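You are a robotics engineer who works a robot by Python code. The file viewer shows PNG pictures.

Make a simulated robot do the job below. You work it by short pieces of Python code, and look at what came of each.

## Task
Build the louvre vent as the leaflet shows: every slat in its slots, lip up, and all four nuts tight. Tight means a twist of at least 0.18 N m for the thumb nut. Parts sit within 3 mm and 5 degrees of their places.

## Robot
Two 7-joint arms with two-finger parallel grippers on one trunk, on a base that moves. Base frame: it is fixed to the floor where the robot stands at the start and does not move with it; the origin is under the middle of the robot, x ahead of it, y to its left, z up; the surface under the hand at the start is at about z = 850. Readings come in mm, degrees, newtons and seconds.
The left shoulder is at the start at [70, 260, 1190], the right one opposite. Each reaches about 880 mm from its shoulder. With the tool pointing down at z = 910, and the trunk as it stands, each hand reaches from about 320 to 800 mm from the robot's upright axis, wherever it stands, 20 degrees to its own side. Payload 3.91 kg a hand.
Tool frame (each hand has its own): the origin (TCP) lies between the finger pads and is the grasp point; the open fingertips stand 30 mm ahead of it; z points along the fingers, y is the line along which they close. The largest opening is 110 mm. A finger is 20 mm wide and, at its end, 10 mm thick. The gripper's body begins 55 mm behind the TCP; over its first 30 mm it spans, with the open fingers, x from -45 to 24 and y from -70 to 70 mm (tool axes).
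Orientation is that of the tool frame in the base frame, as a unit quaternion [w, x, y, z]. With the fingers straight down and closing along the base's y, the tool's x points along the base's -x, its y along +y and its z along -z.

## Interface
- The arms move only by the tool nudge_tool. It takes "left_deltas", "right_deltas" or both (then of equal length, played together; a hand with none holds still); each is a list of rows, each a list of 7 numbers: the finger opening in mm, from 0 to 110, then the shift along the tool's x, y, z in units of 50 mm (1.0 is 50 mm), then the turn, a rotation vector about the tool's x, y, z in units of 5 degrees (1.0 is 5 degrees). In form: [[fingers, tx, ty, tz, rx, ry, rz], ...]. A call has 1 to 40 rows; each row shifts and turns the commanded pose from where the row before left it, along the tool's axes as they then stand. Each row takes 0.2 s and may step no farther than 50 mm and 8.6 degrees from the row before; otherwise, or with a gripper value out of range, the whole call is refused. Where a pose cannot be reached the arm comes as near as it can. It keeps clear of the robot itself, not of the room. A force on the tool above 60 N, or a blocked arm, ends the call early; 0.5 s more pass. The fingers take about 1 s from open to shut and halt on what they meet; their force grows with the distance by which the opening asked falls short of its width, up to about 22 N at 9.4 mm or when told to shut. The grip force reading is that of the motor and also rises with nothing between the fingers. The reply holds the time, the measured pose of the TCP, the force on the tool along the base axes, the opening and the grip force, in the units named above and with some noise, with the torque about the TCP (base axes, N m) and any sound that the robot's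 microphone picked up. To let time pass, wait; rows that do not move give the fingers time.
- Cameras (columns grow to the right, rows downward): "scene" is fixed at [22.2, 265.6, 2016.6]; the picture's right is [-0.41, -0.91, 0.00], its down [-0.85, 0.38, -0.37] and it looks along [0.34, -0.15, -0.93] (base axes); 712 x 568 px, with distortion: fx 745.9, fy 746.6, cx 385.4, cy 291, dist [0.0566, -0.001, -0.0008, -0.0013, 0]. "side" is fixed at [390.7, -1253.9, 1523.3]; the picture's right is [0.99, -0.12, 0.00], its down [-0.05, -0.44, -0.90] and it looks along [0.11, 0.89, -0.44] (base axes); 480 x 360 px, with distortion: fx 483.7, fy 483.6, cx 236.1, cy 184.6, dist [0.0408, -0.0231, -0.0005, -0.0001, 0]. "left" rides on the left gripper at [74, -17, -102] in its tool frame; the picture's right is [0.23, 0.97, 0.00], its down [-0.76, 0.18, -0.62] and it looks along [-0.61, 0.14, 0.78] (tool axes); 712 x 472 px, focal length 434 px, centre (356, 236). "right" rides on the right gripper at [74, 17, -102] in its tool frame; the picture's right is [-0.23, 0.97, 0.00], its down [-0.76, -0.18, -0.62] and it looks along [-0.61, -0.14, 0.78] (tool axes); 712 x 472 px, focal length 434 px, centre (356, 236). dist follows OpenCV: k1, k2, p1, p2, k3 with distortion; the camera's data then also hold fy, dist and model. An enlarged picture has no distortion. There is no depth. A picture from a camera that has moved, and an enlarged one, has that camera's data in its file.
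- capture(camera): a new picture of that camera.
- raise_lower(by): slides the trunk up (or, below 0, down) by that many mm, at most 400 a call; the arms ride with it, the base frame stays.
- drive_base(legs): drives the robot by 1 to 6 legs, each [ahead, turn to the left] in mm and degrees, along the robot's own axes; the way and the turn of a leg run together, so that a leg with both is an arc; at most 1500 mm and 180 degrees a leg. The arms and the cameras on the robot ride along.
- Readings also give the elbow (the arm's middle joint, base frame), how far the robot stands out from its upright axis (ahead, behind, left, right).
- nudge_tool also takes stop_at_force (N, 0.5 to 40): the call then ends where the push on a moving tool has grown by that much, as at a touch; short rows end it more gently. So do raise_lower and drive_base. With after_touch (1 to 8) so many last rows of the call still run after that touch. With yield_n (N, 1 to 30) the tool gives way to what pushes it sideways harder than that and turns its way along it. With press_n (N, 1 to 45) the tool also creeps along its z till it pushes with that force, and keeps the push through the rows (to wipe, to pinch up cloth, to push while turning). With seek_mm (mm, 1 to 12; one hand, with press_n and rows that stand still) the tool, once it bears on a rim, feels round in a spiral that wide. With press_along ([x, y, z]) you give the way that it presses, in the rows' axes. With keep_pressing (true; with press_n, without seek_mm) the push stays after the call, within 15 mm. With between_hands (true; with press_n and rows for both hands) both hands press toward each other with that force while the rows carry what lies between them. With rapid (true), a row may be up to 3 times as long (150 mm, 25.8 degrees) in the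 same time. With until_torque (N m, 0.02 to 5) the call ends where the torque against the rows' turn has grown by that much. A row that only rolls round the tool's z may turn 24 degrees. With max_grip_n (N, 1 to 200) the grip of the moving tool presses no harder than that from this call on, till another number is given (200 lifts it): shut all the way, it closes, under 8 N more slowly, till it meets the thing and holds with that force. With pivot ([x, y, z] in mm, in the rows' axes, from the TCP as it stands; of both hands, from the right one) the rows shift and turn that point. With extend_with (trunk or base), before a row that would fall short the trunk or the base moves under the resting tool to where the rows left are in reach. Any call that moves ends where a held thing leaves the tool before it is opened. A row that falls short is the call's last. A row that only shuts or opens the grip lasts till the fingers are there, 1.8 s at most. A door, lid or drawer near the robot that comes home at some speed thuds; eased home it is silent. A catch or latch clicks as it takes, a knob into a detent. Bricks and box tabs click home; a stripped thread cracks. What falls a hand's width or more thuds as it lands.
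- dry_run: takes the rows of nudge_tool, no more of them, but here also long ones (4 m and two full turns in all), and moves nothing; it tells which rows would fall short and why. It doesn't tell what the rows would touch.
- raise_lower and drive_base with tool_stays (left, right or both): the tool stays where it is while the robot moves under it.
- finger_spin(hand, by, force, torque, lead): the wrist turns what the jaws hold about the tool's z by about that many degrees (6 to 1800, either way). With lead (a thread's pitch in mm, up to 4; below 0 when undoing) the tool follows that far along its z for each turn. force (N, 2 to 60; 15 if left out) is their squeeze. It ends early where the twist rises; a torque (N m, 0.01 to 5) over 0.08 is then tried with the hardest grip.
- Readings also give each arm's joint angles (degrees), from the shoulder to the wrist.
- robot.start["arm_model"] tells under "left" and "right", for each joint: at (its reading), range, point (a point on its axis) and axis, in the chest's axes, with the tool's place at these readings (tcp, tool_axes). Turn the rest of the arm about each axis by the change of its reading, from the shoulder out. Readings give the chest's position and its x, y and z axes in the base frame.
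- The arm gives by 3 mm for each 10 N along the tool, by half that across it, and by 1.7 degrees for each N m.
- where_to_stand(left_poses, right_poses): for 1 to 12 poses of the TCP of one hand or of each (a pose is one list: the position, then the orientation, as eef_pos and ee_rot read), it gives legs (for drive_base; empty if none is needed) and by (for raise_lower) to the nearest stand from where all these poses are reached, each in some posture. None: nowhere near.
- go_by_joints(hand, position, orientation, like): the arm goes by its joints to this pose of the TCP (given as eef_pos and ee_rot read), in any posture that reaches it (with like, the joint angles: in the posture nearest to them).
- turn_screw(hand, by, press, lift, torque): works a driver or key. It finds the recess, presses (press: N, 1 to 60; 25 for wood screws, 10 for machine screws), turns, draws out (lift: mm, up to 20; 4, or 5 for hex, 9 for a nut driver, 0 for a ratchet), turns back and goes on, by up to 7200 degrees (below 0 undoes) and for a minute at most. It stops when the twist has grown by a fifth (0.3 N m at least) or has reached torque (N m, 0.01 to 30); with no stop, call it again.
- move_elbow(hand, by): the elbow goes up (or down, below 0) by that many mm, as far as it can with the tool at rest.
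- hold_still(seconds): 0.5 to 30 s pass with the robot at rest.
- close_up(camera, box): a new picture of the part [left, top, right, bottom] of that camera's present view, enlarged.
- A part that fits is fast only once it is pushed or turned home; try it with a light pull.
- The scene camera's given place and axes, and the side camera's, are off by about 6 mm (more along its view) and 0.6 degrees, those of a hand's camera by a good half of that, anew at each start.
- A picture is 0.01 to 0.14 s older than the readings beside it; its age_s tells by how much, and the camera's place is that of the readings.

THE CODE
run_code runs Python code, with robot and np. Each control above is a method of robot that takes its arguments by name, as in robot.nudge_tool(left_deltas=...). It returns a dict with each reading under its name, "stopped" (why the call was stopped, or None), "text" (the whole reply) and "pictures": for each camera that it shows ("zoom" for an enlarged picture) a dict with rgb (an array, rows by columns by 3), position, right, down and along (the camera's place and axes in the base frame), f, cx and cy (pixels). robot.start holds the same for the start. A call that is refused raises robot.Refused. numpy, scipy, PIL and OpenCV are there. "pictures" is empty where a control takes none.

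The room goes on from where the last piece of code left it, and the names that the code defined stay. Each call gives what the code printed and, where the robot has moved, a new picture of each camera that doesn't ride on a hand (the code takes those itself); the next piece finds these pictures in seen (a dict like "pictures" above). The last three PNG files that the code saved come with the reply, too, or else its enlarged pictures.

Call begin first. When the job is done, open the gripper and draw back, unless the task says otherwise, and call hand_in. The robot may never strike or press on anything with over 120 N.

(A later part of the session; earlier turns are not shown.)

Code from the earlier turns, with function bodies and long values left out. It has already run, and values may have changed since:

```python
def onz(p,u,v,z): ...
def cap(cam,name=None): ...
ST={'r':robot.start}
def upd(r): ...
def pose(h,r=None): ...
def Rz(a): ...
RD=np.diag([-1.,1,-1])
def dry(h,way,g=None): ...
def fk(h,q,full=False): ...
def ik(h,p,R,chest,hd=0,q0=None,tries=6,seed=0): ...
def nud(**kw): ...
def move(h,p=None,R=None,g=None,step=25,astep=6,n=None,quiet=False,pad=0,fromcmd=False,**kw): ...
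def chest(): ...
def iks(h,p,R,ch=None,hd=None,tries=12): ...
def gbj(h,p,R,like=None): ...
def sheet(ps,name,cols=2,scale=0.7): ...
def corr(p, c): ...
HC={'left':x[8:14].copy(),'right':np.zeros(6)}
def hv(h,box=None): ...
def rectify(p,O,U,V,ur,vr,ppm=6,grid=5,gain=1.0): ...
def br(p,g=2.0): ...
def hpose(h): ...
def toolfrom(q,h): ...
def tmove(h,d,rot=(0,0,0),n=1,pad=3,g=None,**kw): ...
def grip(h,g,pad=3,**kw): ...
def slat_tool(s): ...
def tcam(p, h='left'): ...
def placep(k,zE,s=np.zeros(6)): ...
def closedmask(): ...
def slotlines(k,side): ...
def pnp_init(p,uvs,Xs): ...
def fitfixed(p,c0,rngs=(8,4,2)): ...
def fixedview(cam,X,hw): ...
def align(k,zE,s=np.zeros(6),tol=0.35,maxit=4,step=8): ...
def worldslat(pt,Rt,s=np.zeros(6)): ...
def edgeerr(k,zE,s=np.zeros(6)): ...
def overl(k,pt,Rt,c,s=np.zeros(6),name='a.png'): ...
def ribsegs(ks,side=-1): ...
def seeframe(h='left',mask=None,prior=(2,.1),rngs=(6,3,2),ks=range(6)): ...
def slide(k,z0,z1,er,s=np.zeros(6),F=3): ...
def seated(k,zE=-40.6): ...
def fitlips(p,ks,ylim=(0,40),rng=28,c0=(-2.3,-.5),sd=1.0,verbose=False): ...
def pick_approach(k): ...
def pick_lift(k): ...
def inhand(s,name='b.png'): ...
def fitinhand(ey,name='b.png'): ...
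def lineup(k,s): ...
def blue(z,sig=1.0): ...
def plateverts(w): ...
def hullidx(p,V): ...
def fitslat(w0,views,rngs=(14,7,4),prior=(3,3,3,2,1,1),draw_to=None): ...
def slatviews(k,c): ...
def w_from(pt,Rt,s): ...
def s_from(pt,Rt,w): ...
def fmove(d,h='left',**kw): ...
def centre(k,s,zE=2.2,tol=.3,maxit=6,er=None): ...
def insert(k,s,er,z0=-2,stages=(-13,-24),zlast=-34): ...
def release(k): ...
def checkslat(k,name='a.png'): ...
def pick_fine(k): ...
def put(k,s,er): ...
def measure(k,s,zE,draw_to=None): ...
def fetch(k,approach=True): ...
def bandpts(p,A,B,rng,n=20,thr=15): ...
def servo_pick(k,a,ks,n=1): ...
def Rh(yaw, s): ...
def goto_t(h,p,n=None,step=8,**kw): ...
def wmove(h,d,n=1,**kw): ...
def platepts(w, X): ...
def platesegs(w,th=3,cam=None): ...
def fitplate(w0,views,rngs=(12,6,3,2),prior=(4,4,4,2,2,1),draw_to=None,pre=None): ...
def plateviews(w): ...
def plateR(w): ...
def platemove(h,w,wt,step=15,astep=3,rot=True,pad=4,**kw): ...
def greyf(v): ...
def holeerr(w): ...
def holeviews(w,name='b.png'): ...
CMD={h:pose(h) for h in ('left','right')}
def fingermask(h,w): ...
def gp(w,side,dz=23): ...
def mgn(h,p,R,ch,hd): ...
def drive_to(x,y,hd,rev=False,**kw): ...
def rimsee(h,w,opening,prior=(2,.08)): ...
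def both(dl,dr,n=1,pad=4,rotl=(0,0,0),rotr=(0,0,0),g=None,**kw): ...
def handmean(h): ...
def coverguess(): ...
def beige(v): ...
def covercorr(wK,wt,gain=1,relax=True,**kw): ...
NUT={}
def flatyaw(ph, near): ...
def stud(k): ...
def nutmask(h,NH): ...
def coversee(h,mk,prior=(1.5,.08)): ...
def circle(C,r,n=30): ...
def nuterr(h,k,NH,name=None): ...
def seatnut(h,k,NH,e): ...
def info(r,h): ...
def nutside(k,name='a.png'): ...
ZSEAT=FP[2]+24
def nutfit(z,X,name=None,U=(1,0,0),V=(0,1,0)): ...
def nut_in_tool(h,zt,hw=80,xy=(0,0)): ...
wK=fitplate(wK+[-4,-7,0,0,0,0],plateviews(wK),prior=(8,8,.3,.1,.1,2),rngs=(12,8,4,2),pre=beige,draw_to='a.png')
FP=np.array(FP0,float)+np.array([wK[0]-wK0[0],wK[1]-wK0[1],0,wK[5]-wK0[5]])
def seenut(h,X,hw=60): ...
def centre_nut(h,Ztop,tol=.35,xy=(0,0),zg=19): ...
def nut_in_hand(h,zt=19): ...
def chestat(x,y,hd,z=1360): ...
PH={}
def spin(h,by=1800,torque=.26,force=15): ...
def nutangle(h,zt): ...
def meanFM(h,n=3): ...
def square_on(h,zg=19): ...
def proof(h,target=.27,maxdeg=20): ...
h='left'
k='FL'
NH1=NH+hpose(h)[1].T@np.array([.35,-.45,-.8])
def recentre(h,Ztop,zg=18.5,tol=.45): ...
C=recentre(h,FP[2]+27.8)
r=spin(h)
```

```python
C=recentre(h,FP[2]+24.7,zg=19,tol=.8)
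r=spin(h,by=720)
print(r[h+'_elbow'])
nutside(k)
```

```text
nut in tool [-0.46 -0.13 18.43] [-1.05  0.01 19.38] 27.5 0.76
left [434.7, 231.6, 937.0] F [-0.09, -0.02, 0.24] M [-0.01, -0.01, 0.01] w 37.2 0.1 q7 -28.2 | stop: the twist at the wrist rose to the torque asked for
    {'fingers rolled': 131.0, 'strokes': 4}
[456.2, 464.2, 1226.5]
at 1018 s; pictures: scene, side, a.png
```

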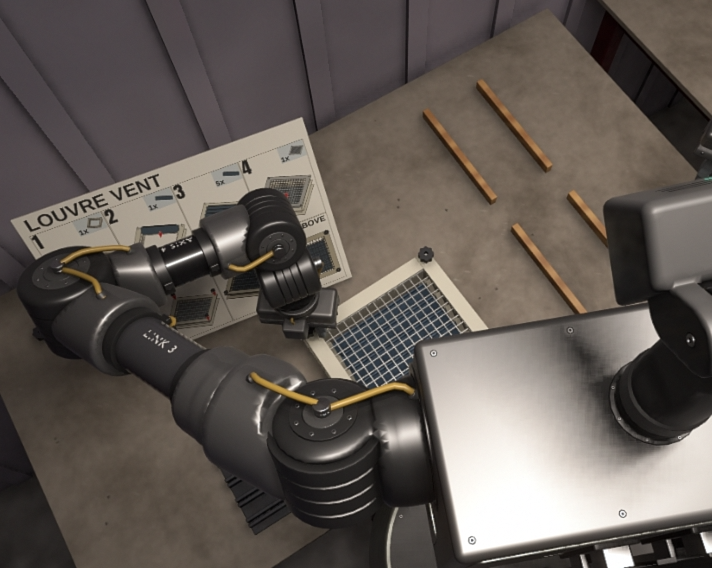

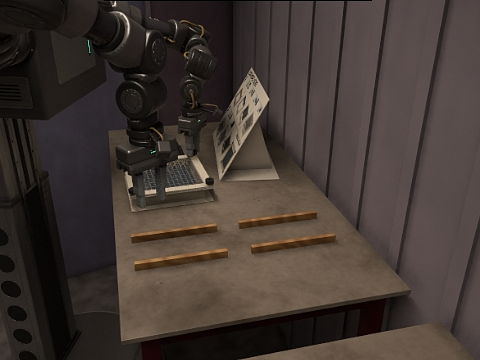

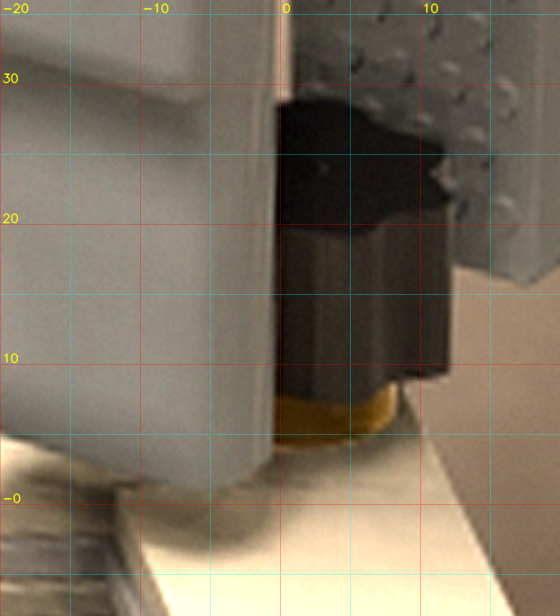

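```python
def square_on(h,zg=18.5):
    zt=handmean(h)[0][2]-ZSEAT
    C,Cs,ph,a0,qual,im=nutangle(h,zt);print('start',C,Cs,round(ph,1),round(a0,1),round(qual,2))
    assert qual>.55 and np.hypot(*C[:2])<3 and np.abs(C-Cs).max()<3
    rot=-(ph-22.5)
    if abs(rot)>3: tmove(h,[0,0,0],rot=(0,0,rot),n=max(1,int(np.ceil(abs(rot)/8))))
    for i in range(6):
        zt=handmean(h)[0][2]-ZSEAT
        C,Cs,ph,a1,qual,im=nutangle(h,zt);Cm=(C+Cs)/2;print('  set',Cm,round(ph,1),round(a1,1),round(qual,2))
        assert qual>.55 and np.hypot(*C[:2])<3.5 and np.abs(C-Cs).max()<3
        if abs(Cm[0])<.8 and abs(Cm[1])<.5 and abs(Cm[2]-zg)<1.5: break
        tmove(h,(Cm-[0,0,zg])*.8)
    assert abs(Cm[0])<1.5 and abs(Cm[1])<.9 and abs(ph-22.5)<4
    return a1,zt,im
def yawof(h):
    R=hpose(h)[1];return np.degrees(np.arctan2(R[1,0],R[0,0]))
def check(h,T=.27,n=10):
    a0,zt,im=square_on(h);y0=yawof(h)
    grip(h,29,pad=1);r=grip(h,0,pad=4)
    assert np.hypot(*r[h+'_mean force'][:2])<5.5
    r=nud(**{h+'_deltas':[[0,0,0,0,0,0,.8]]*n},until_torque=T);st=r['stopped'];print(st,'M',r[h+'_moment'],'F',r[h+'_contact_force'],{k:v for k,v in r.items() if 'sound' in k})
    grip(h,38,pad=2);CMD[h]=pose(h)
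    C,Cs,ph,a3,qual,im3=nutangle(h,zt);print('tool turned cw',round((y0-yawof(h)+180)%360-180,1),'nut turned cw',round((a0-a3+10)%45-10,1),'q',round(qual,2))
    sheet([im,im3],'a.png',2,.6)
check(h)
```

```text
start [-0.83 -0.08 18.62] [-1.72  0.13 20.06] 7.8 22.9 0.73
  set [-1.51  0.48 19.93] 22.4 23.0 0.89
  set [-0.37 -0.01 19.32] 22.4 23.0 0.84
grip left 29.2 0.1 [-0.48, 0.02, 0.03] [0.02, -0.02, -0.02] None {}
grip left 24.4 22.2 [-0.27, 0.01, 0.18] [0.01, -0.03, 0.02] None {}
stopped in row 8 (left hand): the torque grew by the amount asked; the commanded pose is now the measured one M [0.07, -0.03, -0.23] F [0.4, -0.5, 0.7] {}
grip left 38.3 0.0 [-0.07, 0.08, 0.09] [-0.03, -0.01, 0.0] None {}
tool turned cw 25.6 nut turned cw 3.8 q 0.86
at 1026 s; pictures: scene, side, a.png
```

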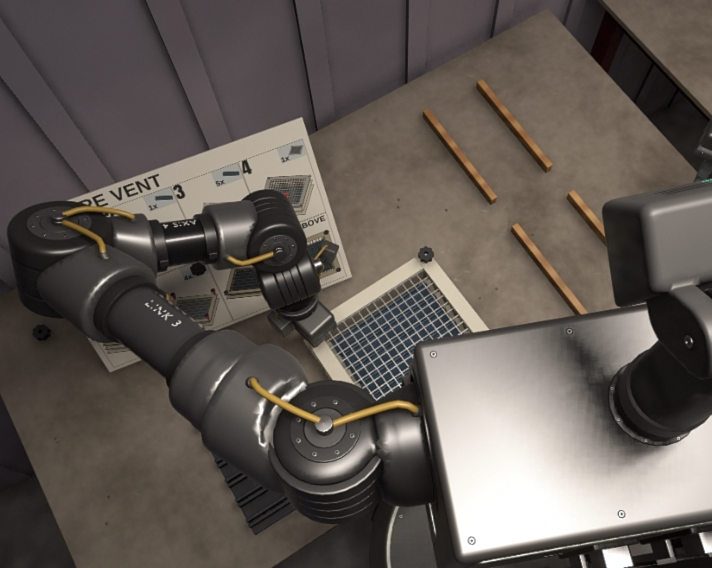

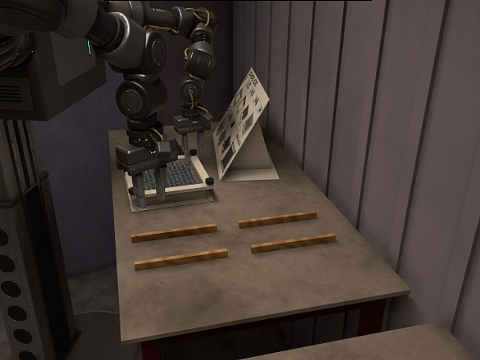

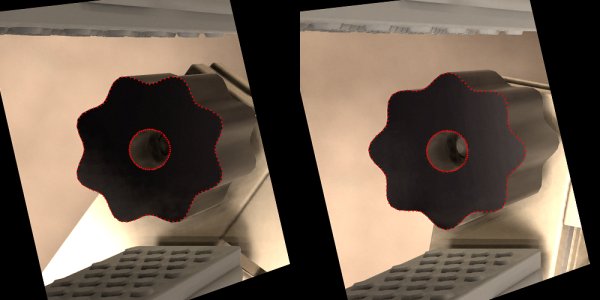

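```python
def fwd(h,n=5,sq=True):
    a0,zt,im=square_on(h);y0=yawof(h)
    grip(h,29,pad=1);r=grip(h,0,pad=4)
    assert np.hypot(*r[h+'_mean force'][:2])<5.5
    r=nud(**{h+'_deltas':[[0,0,0,0,0,0,.8]]*n});print(r['stopped'],'M',r[h+'_moment'],'F',r[h+'_contact_force'],{k:v for k,v in r.items() if 'sound' in k})
    print('held',[(upd(robot.hold_still(seconds=.5))[h+'_moment'][2]) for i in range(4)])
    grip(h,38,pad=2);CMD[h]=pose(h)
    C,Cs,ph,a3,qual,im3=nutangle(h,zt);print('tool turned cw',round((y0-yawof(h)+180)%360-180,1),'nut turned cw',round((a0-a3+10)%45-10,1),'angle',round(a3,1),'q',round(qual,2))
    sheet([im,im3],'a.png',2,.6)
fwd(h)
```

```text
start [ 0.31  0.02 17.59] [-0.17  0.13 18.37] 44.2 19.3 0.86
  set [-0.81  0.72 19.16] 22.4 19.3 0.89
  set [ 0.69 -0.91 18.48] 22.5 19.3 0.88
  set [-0.1   0.51 17.61] 22.5 19.3 0.85
  set [-0.53 -0.25 18.58] 22.5 19.4 0.88
grip left 29.4 0.0 [0.2, -0.11, -0.01] [0.04, 0.0, -0.02] None {}
grip left 24.2 22.2 [0.71, 0.79, 0.25] [0.0, -0.04, 0.04] None {}
None M [-0.01, 0.03, 0.14] F [-0.8, 0.6, -0.2] {}
held [0.03, 0.02, -0.07, 0.09]
grip left 38.2 0.1 [0.26, 0.18, 0.17] [-0.02, 0.0, -0.01] None {}
tool turned cw 20.1 nut turned cw 0.4 angle 19.0 q 0.88
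at 1037 s; pictures: scene, side, a.png
```

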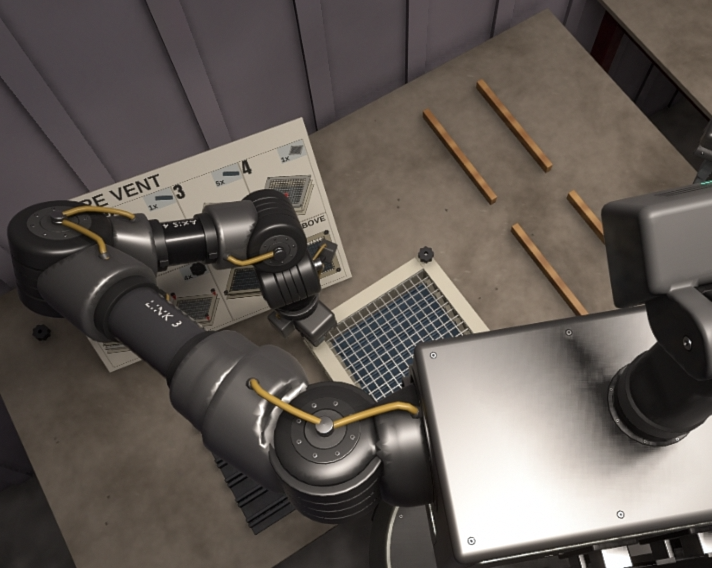

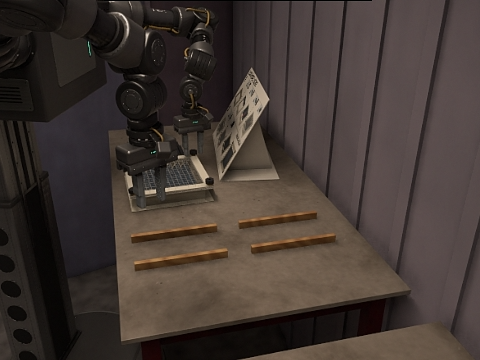

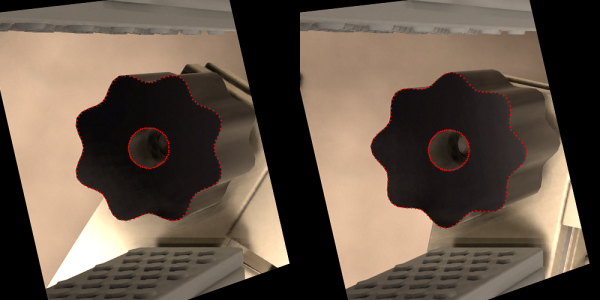

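```python
r=tmove(h,[0,0,-40],n=3,pad=1)
r=move(h,[420,240,1010],quiet=True)
r=move(h,[420,300,1010],Rz(-180+8)@RD,g=42,pad=2)
pt,R=handmean(h)
zd=fixedview('side',pt+[0,0,150],62)
im=rectify(zd,pt,[1,0,0],[0,0,1],(-140,140),(-40,400),ppm=2,grid=20,gain=2.2)
sc=corr(cap('scene'),HC['scene'])
print('wall foot',onz(sc,0,290,850),onz(sc,545,10,850))
z=fixedview('scene',NUT[4],18);C,ph,s,qual,im4=nutfit(z,[NUT[4][0],NUT[4][1],867]);print(C,ph,s,qual);PH[4]=ph
z2=fixedview('scene',NUT[4],90)
sheet([im],'a.png',1,1);sheet([im4,z2['rgb']],'b.png',2,1)
```

```text
left [ 418.6  299.5 1007.7] rv [   0.35   -0.17 -172.2 ] F [0.3, 0.0, 0.7] M [0.0, 0.03, 0.0] w 42.4 0.0 q [  93.   61. -119.  140.  -71.  -19.    9.]
{'left_mean force': [-0.05, 0.02, -0.13], 'right_mean force': [0.19, -0.15, 0.3], "left joints allow a turn about the tool's z of": [180.0, -160.0]}
   err [-1.4 -0.5 -2.3] [-0.1  -0.24 -0.2 ]
wall foot [741.89 669.76 850.  ] [ 874.82 -449.51  850.  ]
[636.93 626.15 867.  ] 8.64304819918193 0.9825794725143716 0.13055555555555556
at 1042 s; pictures: scene, side, a.png, b.png
```

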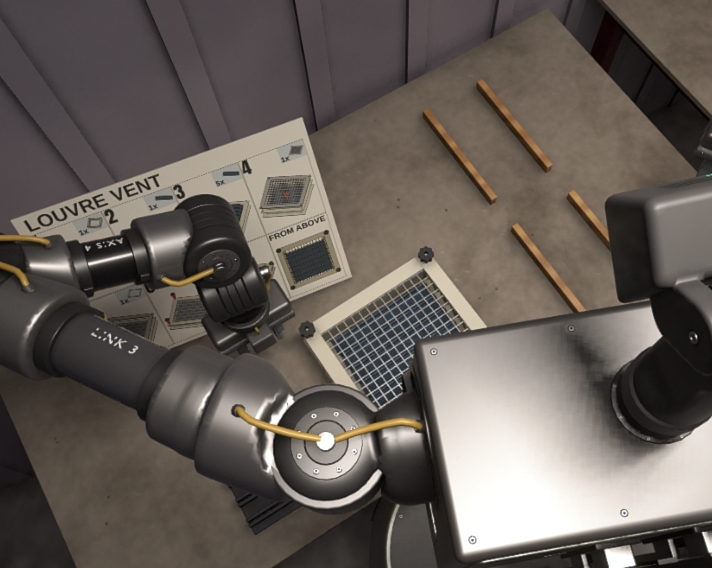

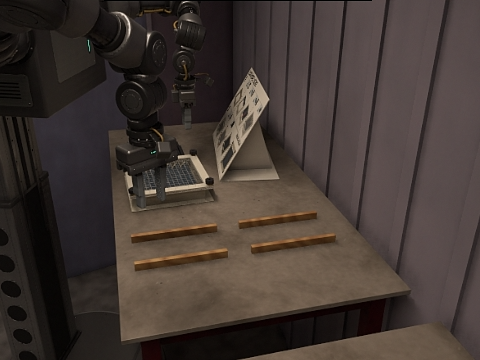

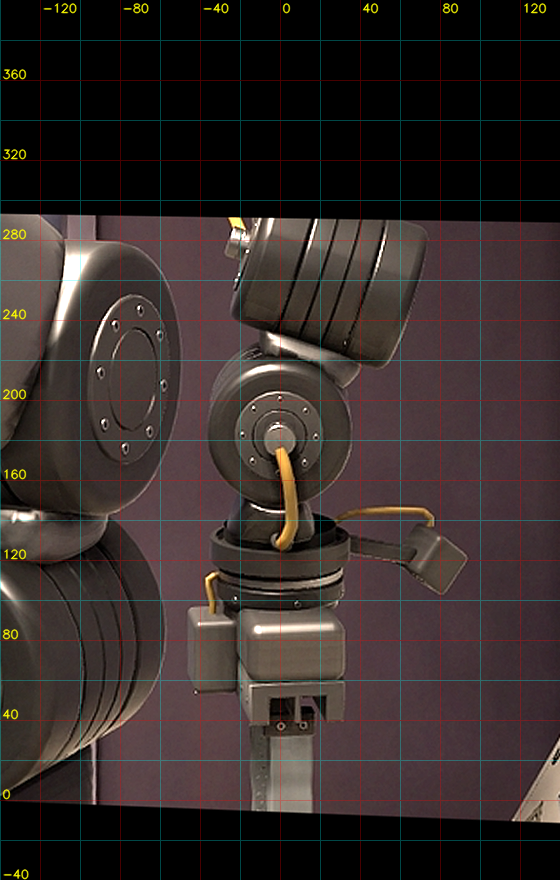

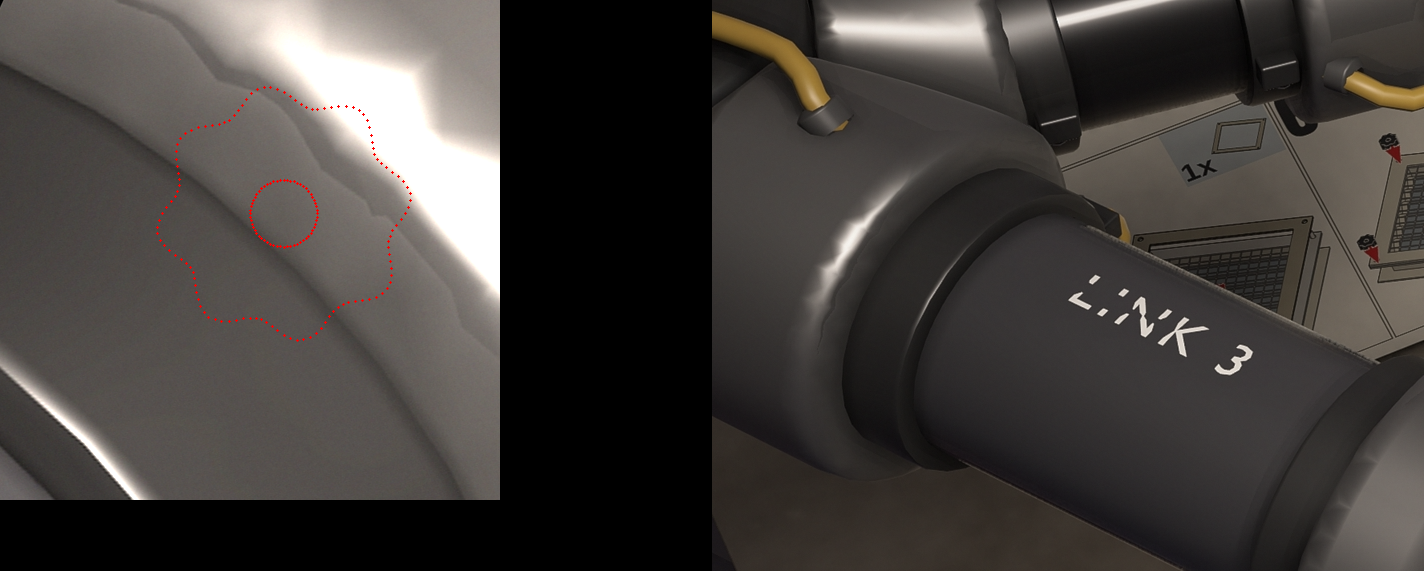

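```python
R1=Rz(-90)@RD
dry(h,[([420,560,1010],R1),([480,660,1010],R1),([620,655,1010],R1),([633,622,886],R1)])
r=move(h,[420,560,1010],R1,quiet=True)
r=move(h,[480,660,1010],R1,quiet=True)
r=move(h,[600,665,1000],R1,pad=2,stop_at_force=10)
print(r[h+'_elbow'])
C,Cs,ph,qual,im,pt,R=seenut(h,[633.5,622.5,867])
sheet([hv(h)['rgb'],im],'b.png',2,1)
```

```text
every row is in reach
left [ 598.4  664.6 1000.7] rv [  0.38  -0.38 -90.24] F [-0.6, -0.6, -0.4] M [0.01, 0.0, -0.02] w 42.4 0.0 q [  85.   71. -109.   46.  -71.   15.   -7.]
{'left_mean force': [0.37, 0.2, 0.0], 'right_mean force': [-0.29, 0.1, 0.2], "left joints allow a turn about the tool's z of": [180.0, -190.0]}
   err [-1.6 -0.4  0.7] [ 0.   -0.49 -0.24]
[388.2, 566.8, 1331.4]
nut [630.91 623.19 867.  ] scaled [631.25 622.42 865.42] ph 2.8 sc 0.993 q 0.71
at 1052 s; pictures: scene, side, b.png
```

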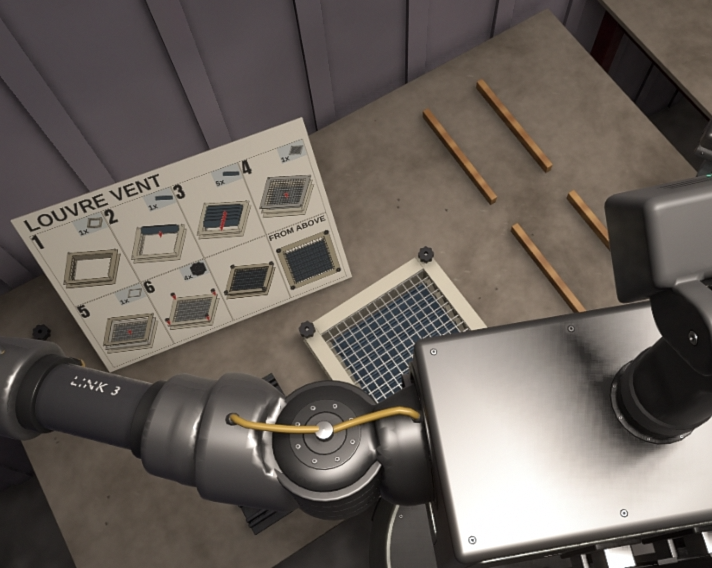

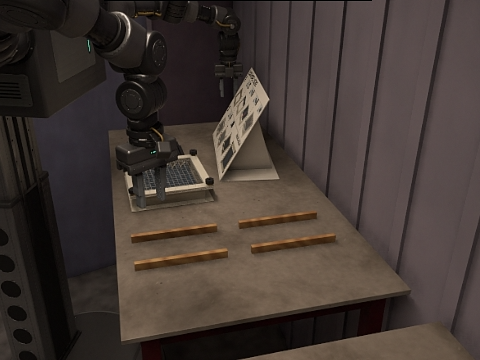

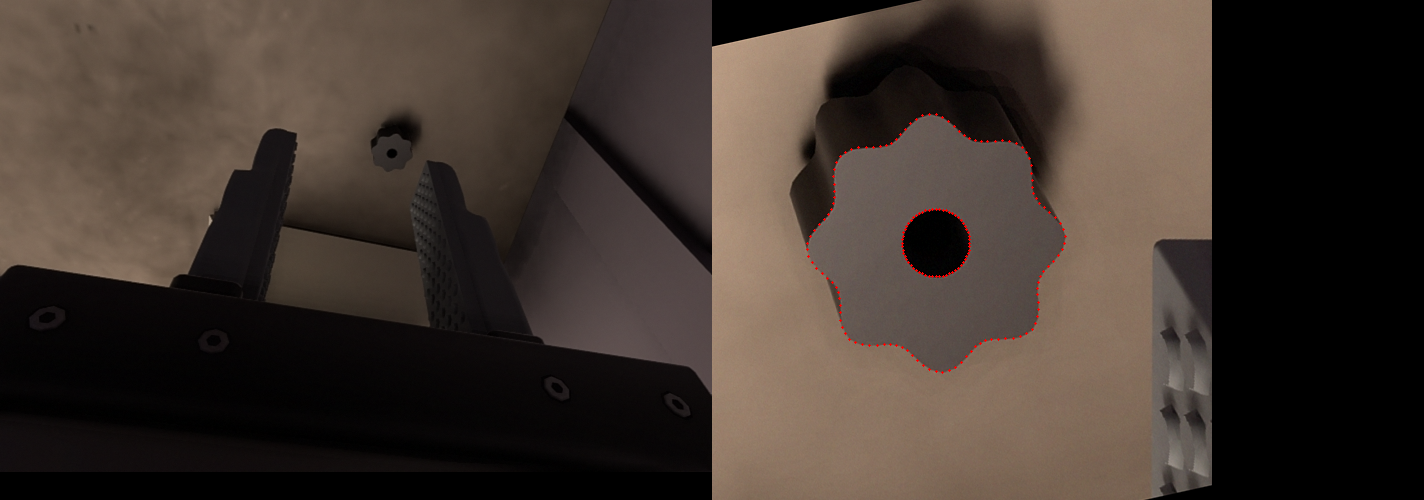

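```python
f=hv(h)
print('stand foot',onz(f,284,226,850),onz(f,414,251,850),'wall foot',onz(f,609,2,850),onz(f,566,108,850),onz(f,510,250,850))
NUT[4]=np.array([631,623,867.]);yaw=flatyaw(ph,-105);print(yaw);R1=Rz(yaw)@RD
r=move(h,[625,645,940],R1,quiet=True,stop_at_force=6);assert not r['stopped']
r=move(h,[631,624,930],R1,pad=2,stop_at_force=6);assert not r['stopped']
zd=fixedview('side',[650,580,1100],50)
sheet([hv(h)['rgb'],br(zd,2)],'a.png',2,1)
```

```text
stand foot [573.85 541.22 850.  ] [673.91 538.52 850.  ] wall foot [722.38 724.19 850.  ] [729.83 667.04 850.  ] [745.65 555.19 850.  ]
-109.73940030123623
left [626.8 625.7 930.7] rv [  -0.13   -0.27 -109.54] F [-0.1, -0.3, 0.1] M [-0.02, 0.03, 0.01] w 42.4 0.0 q [  76.   62. -116.   41.  -58.   23.  -17.]
{'left_mean force': [-0.16, 0.1, -0.34], 'right_mean force': [-0.29, -0.1, 0.48], "left joints allow a turn about the tool's z of": [170.0, -230.0]}
   err [-4.2  1.7  0.7] [-0.25 -0.04  0.2 ]
at 1057 s; pictures: scene, side, a.png
```

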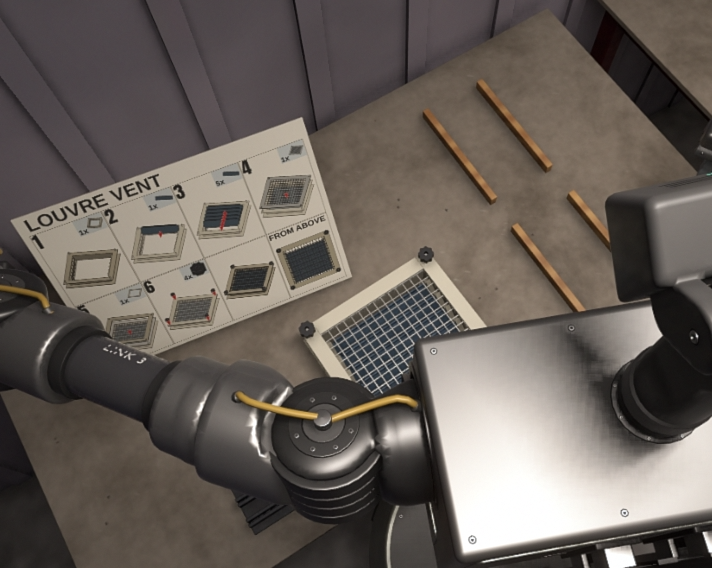

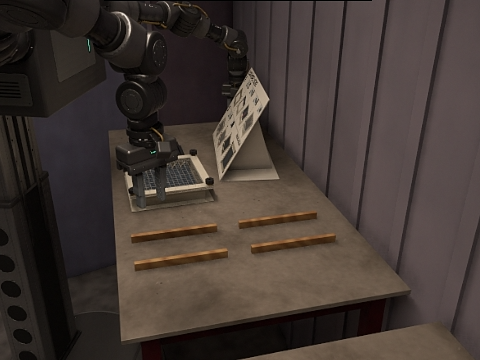

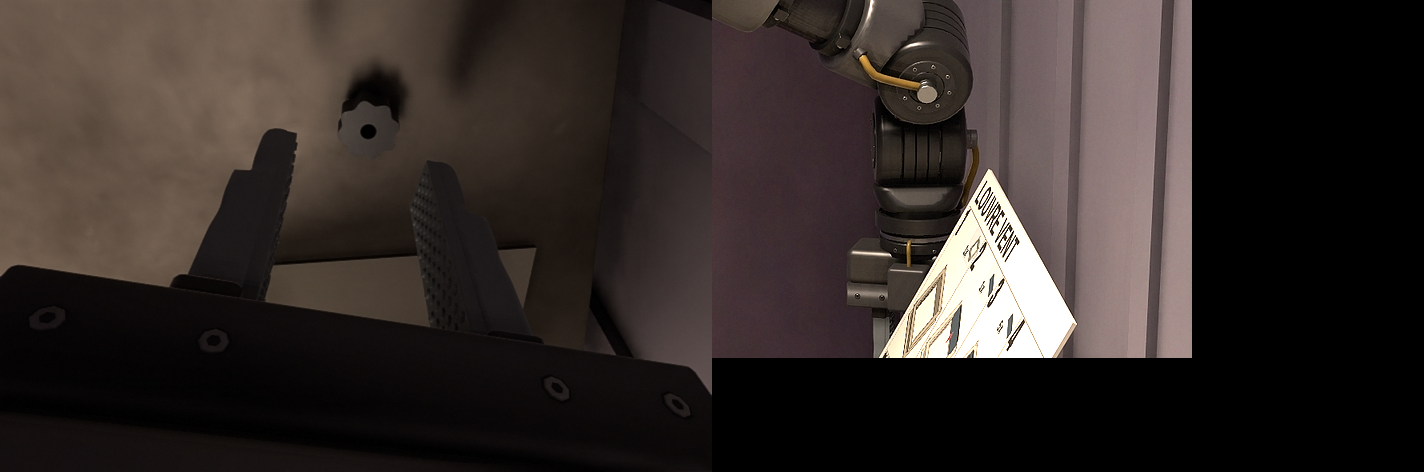

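```python
r=upd(robot.raise_lower(by=-45,tool_stays='left'));print(r['stopped'],r['chest position'],r[h+'_joint angles'],r[h+'_elbow'],r[h+'_eef_pos'])
for hh in CMD: CMD[hh]=pose(hh)
C,ph,im=centre_nut(h,866.6,tol=.45,xy=(0,4),zg=18.5)
print(handmean(h)[0]);info(ST['r'],h)
sheet([hv(h)['rgb'],im],'b.png',2,1)
assert abs(ph-22.5)<5 and abs(C[0])<.9 and abs(C[1])<1.2
ZT=handmean(h)[0][2]-866.6
grip(h,29,pad=1);r=grip(h,0,pad=4)
r=tmove(h,[0,0,-15],n=3);info(r,h)
NH,im2=nut_in_hand(h);print(ZT,nut_in_tool(h,ZT)[0])
sheet([hv(h)['rgb'],im2],'c.png',2,1)
```

```text
None [22.2, 34.7, 1312.7] [84.1, 65.3, -116.5, 46.5, -64.1, 19.6, -18.4] [418.8, 540.2, 1280.0] [627.8, 626.5, 930.5]
nut in tool [-0.93  4.95 64.51] [-1.12  5.01 64.93] 22.4 0.57
nut in tool [ 0.07 -0.73 41.52] [-0.66 -0.56 42.93] 22.4 0.57
nut in tool [ 0.09  0.3  17.96] [-0.42  0.42 18.78] 22.4 0.62
[632.17 623.59 884.56]
left [631.7, 623.4, 885.1] F [0.0, 0.1, 0.12] M [0.0, -0.03, 0.01] w 42.4 0.1 q7 -17.4 | stop: None
grip left 29.3 0.0 [0.12, -0.06, 0.03] [0.06, 0.03, -0.01] None {}
grip left 24.1 21.8 [0.14, -0.14, 0.33] [0.02, -0.02, 0.02] None {}
left [630.7, 622.5, 899.8] F [-0.05, 0.06, 0.12] M [-0.03, 0.01, 0.03] w 24.1 22.1 q7 -17.9 | stop: None
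nut in hand [-0.72 -0.06 19.23] [-0.72 -0.06 19.23] 22.5 0.73
17.956223586162764 [ 0.07 -0.24 17.96]
at 1066 s; pictures: scene, side, b.png, c.png
```

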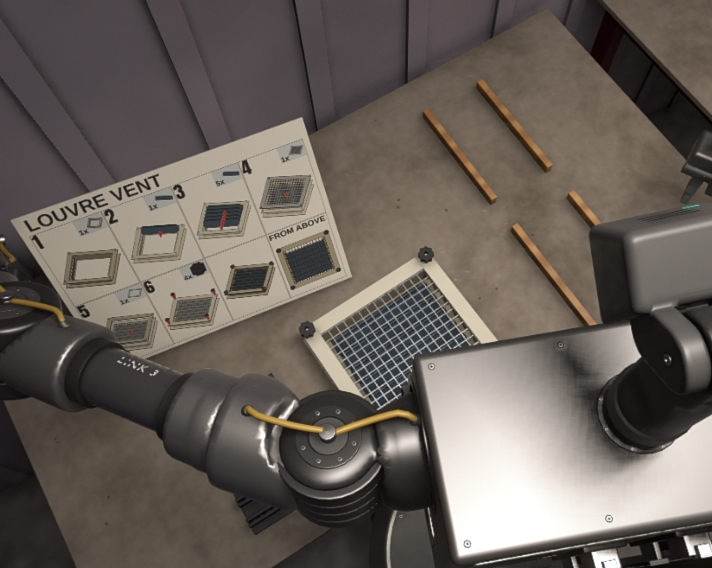

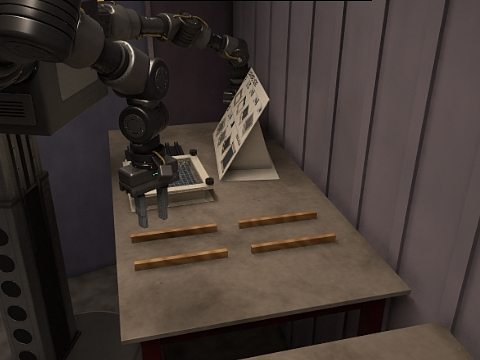

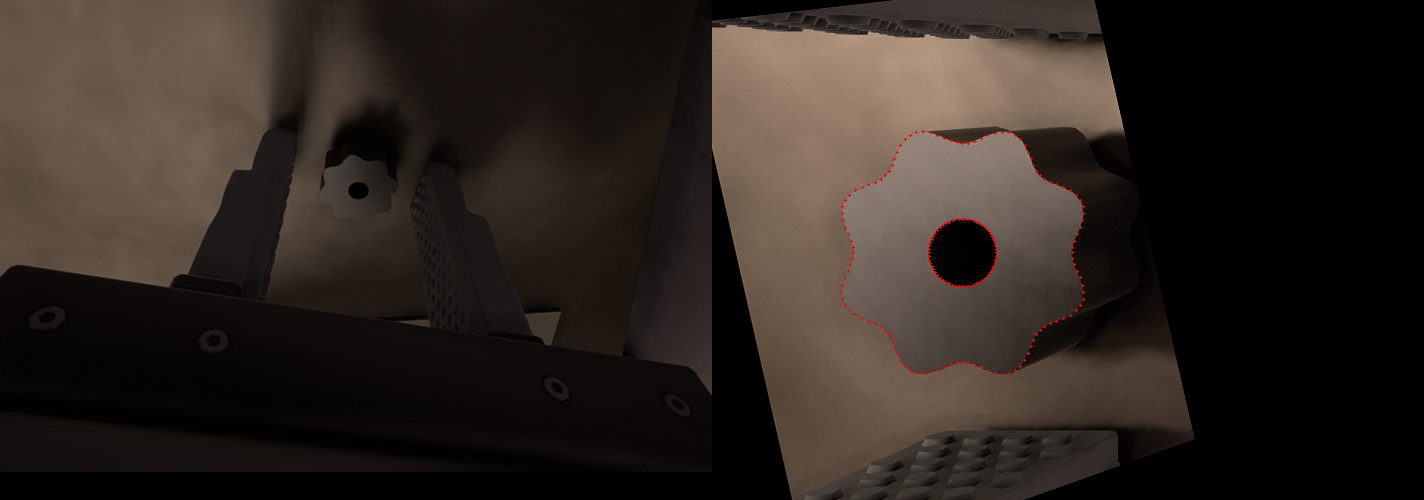

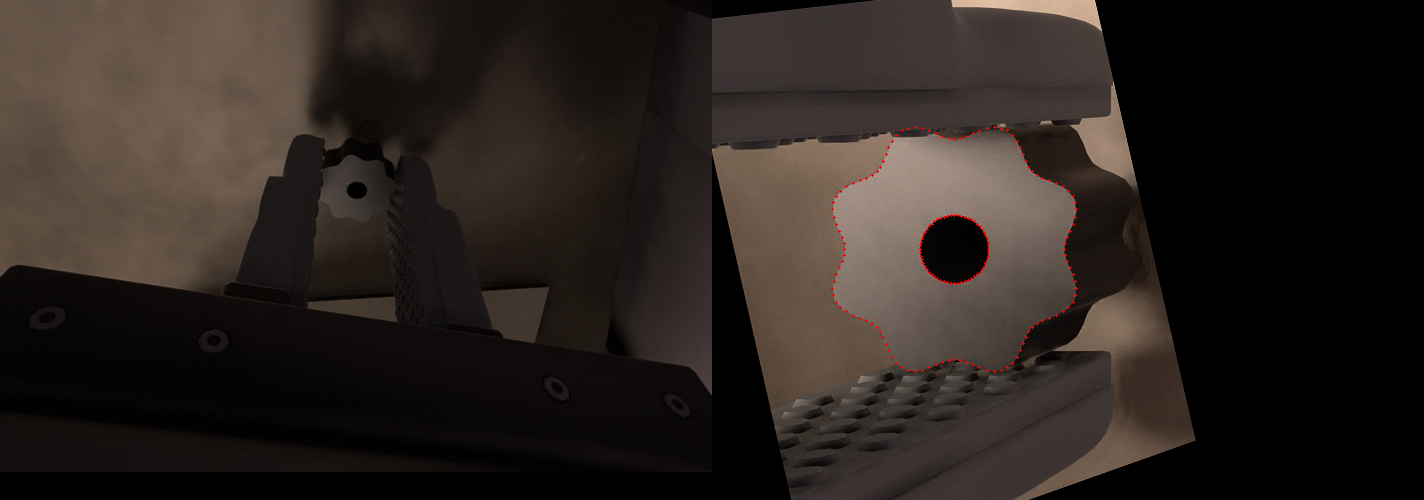

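```python
NH=np.array([-.45,0.0,18.8])
r=move(h,[605,650,960],quiet=True)
r=move(h,[470,650,1010],quiet=True)
r=move(h,[430,420,1020],Rz(-120)@RD,quiet=True)
r=upd(robot.raise_lower(by=50));print(r['stopped'],r['chest position'])
r=upd(robot.drive_base(legs=[[0,23.0],[-135,0]]));print(r['stopped'],r['robot x, y, heading'])
for hh in CMD: CMD[hh]=pose(hh)
info(r,'left');info(r,'right')
ch,hd=chest();print(ch,hd,[mgn('left',stud('NL')+[0,0,25],Rz(-180)@RD,ch,hd),mgn('right',stud('NR')+[0,0,25],Rz(180)@RD,ch,hd)])
w=fitplate(wK,plateviews(wK),pre=beige,draw_to='a.png')
```

```text
None [23.6, 33.2, 1358.4]
None [-115.4, 17.2, 7.7]
left [119.4, 529.5, 1069.9] F [0.6, 0.0, -0.5] M [-0.01, 0.02, 0.01] w 24.0 21.5 q7 33.4 | stop: None
right [334.5, -247.5, 1091.4] F [0.3, -0.3, -0.3] M [-0.01, 0.03, -0.01] w 37.3 0.1 q7 26.3 | stop: None
[-108.3   15.8 1359.2] 7.7 [20, 20]
plate [346.59 100.71 900.99   0.01   0.     9.71] [312, 282] 0.12
at 1077 s; pictures: scene, side, a.png
```

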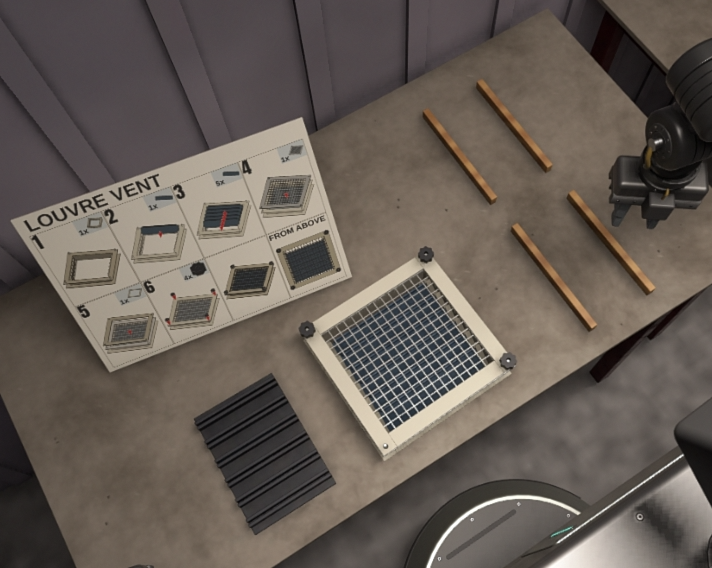

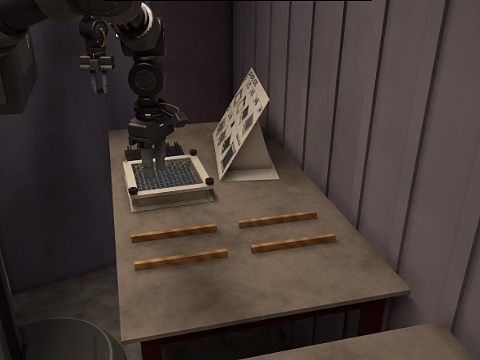

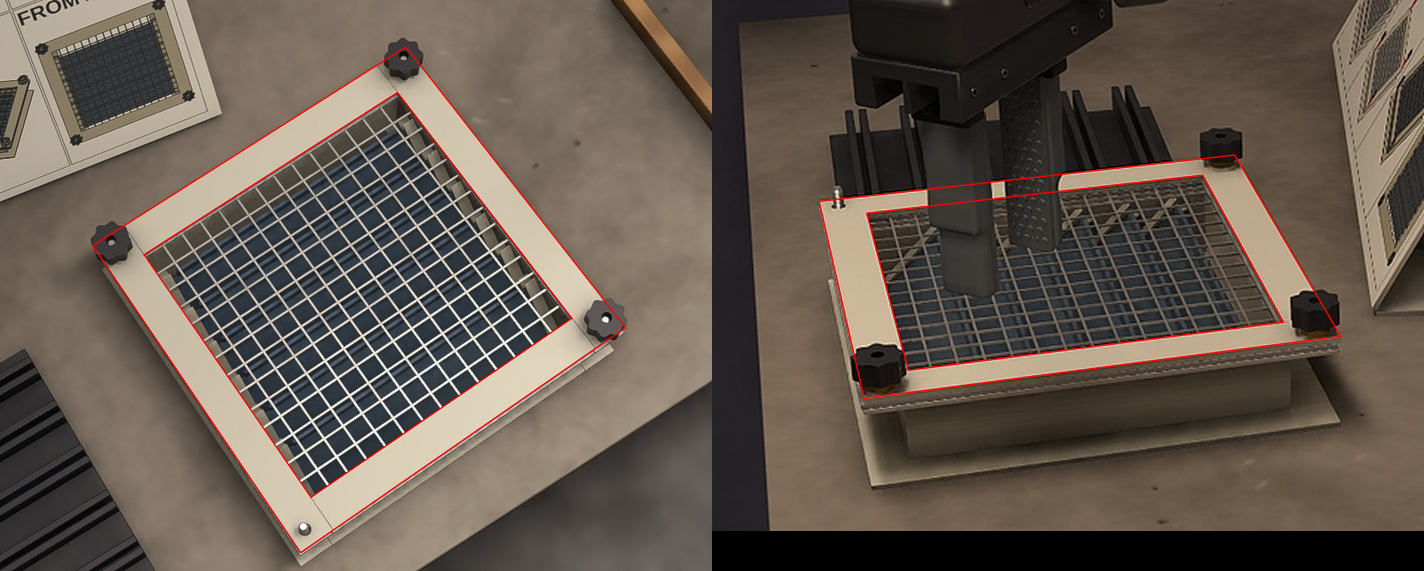

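```python
k='NL';R1=Rz(-90)@RD
r=move(h,[230,400,1040],R1,quiet=True)
r=move(h,[stud(k)[0],stud(k)[1],1000],R1,quiet=True)
r=move(h,stud(k)+[0,0,14]-R1@(NH+[0,0,17]),R1,pad=3)
print(nut_in_tool(h,NH[2])[:4])
e=nuterr(h,k,NH,'a.png')
```

```text
left [ 224.   350.6 1031.9] rv [ -0.13  -0.13 -89.92] F [-0.4, -0.8, -0.4] M [-0.02, 0.02, 0.03] w 24.0 22.2 q [-66. 147.  34. 133. -44. -11.  77.]
{'left hand out of reach, approached as far as the arm can': 'row 1 (row 1: joint 1, 2 at its end (1 is at the shoulder); short by 23.0 mm and 0.0 degrees)', "left joints allow a turn about the tool's z of": [250.0, -90.0]}
   err [  3.78 154.66  70.17] [-0.16 -0.    0.08]
(array([-0.4, -0.1, 18.8]), array([-0.63, -0.05, 19.19]), np.float64(22.561964050798228), 0.5527777777777778)
nut bottom - stud top [  5.64 155.36  83.69] tilt [ 0.01 -0.1 ] fit [ 1.66 -0.18  0.36] [ 0  0  0  0 10 13 46 36]
at 1081 s; pictures: scene, side, a.png
```

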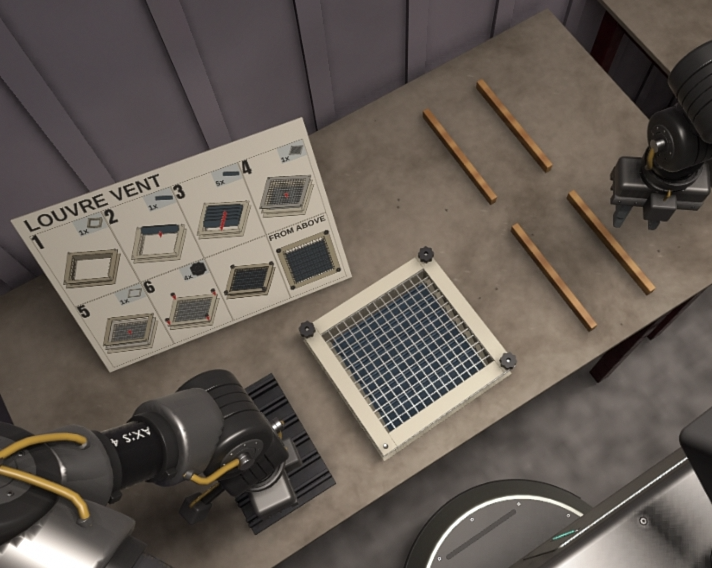

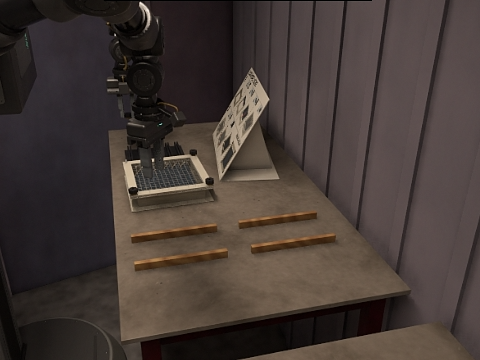

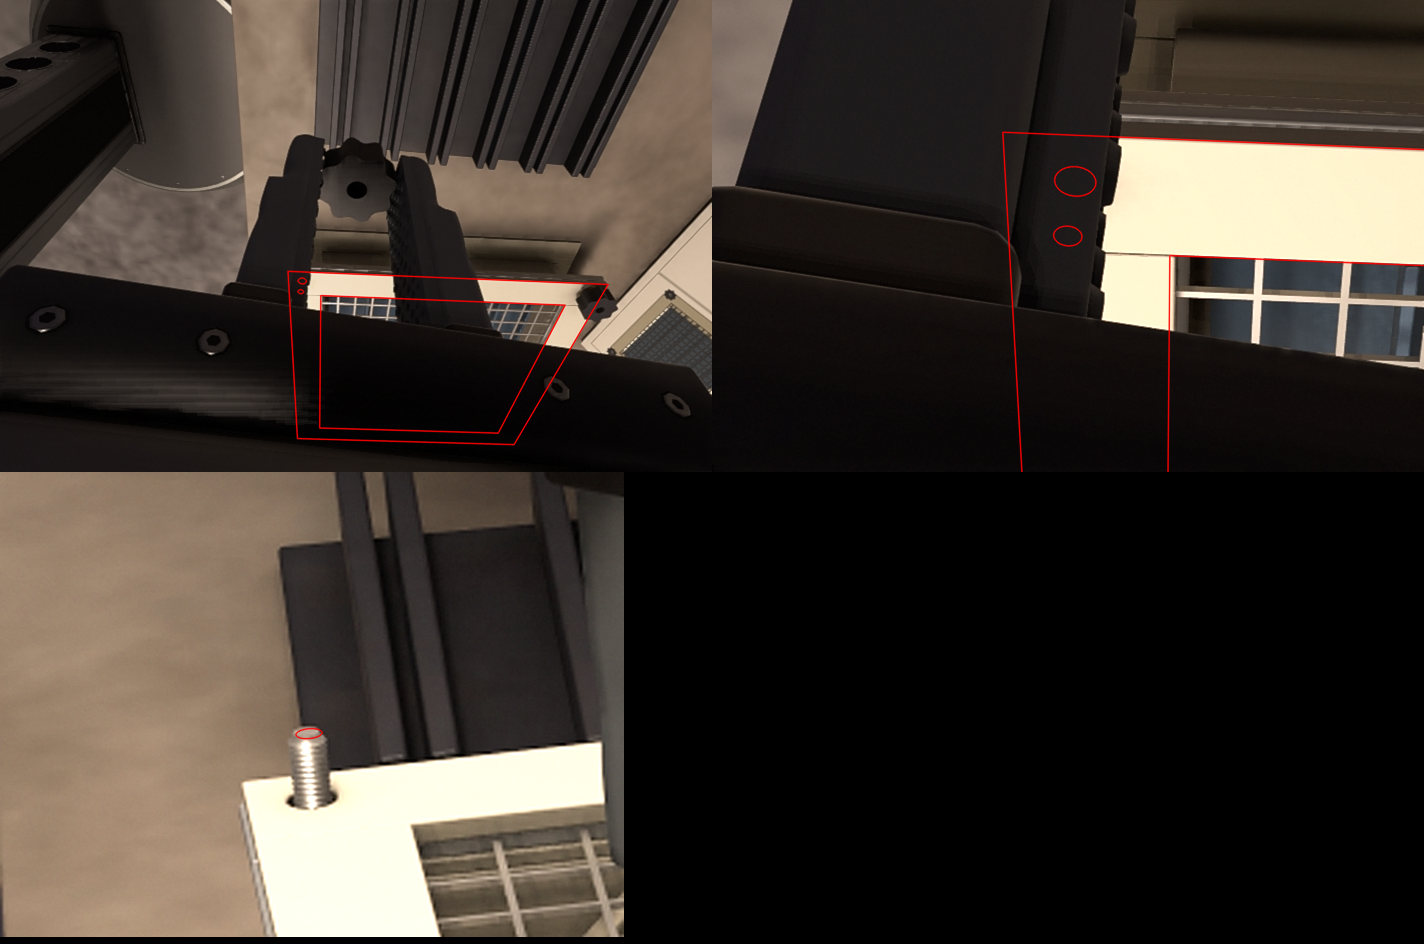

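```python
r=move(h,[240,470,1100],R1)
out=iks(h,np.array([260,440,1100.]),R1)
ch,hd=chest();q,e_,mg=ik(h,np.array([260,440,1100.]),R1,ch,hd,q0=[100,55,-118,125,-70,0,80],tries=1);print(q.round(0),e_,mg)
```

```text
left [ 240.8  469.  1098.3] rv [ -0.13  -0.13 -89.92] F [-0.2, 0.7, -0.2] M [-0.03, -0.01, 0.03] w 24.0 22.2 q [-49. 130.  26. 125. -51.   5.  54.]
{"left joints allow a turn about the tool's z of": [220.0, -110.0]}
   err [ 0.8 -1.  -1.7] [-0.16 -0.    0.08]
    [ 114.   54. -125.  123.  -70.    4.   58.] mg 14 elbow [ 108.  602. 1443.]
    [-53. 135.  31. 124. -52.   6.  59.] mg 12 elbow [ 121.  570. 1506.]
    [118. -15. 130. 124.  49.   6.  71.] mg 8 elbow [ 266.  256. 1514.]
[ 114.   54. -125.  123.  -70.    4.   58.] 0.01323734125557769 13.76869040373181
at 1083 s; pictures: scene, side
```

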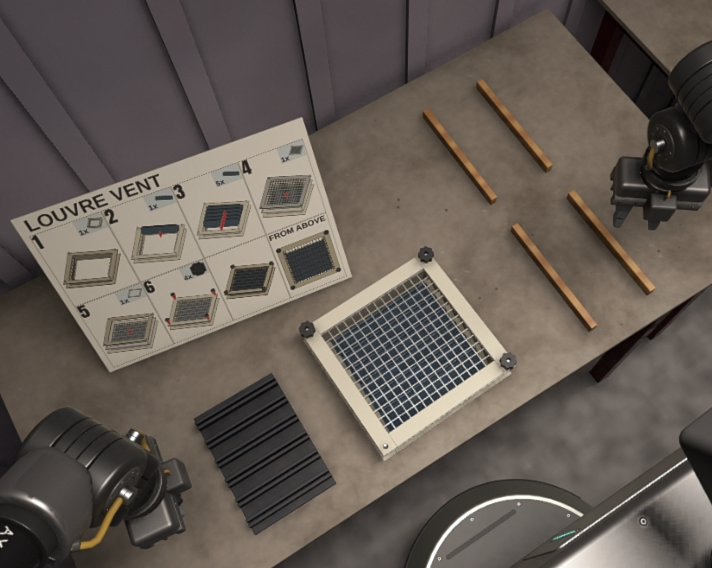

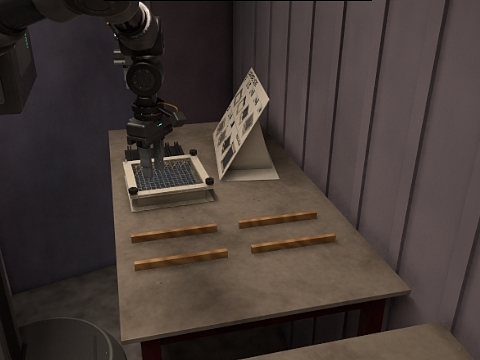

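```python
q0=np.array(ST['r'][h+'_joint angles'])
ok=True
for s in np.linspace(0,1,9):
    o=fk(h,q0+s*(q-q0),True);P=Rz(hd)@o[0]+ch;E=Rz(hd)@o[2][3]+ch;print(round(s,2),P.round(0),E.round(0))
    ok&=(P[2]>1000) and (P[0]<430) and max(P[1]-.42*P[0],E[1]-.42*E[0])<800
print(ok)
if ok:
    r=gbj(h,[260,440,1100],R1,like=q);print(nut_in_tool(h,NH[2])[:4])
```

```text
0.0 [ 239.  469. 1099.] [  92.  587. 1508.]
0.12 [ 197.  555. 1126.] [  -3.  618. 1519.]
0.25 [ 152.  586. 1114.] [ -79.  640. 1486.]
0.38 [ 133.  569. 1079.] [-117.  654. 1426.]
0.5 [ 146.  521. 1045.] [-109.  661. 1363.]
0.62 [ 176.  463. 1029.] [ -62.  660. 1323.]
0.75 [ 208.  420. 1034.] [   6.  650. 1322.]
0.88 [ 236.  409. 1056.] [  70.  631. 1365.]
1.0 [ 260.  440. 1100.] [ 108.  602. 1443.]
True
Traceback (most recent call last):
  File "code145", line 8, in <module>
    r=gbj(h,[260,440,1100],R1,like=q);print(nut_in_tool(h,NH[2])[:4])
  File "code15", line 4, in gbj
    r=upd(robot.go_by_joints(hand=h,position=[float(a) for a in p],orientation=R2q(R),**kw))
          ~~~~~~~~~~~~~~~~~~^^^^^^^^^^^^^^^^^^^^^^^^^^^^^^^^^^^^^^^^^^^^^^^^^^^^^^^^^^^^^^^
Refused: it found no way there; nothing moved
at 1083 s; pictures: scene, side
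```

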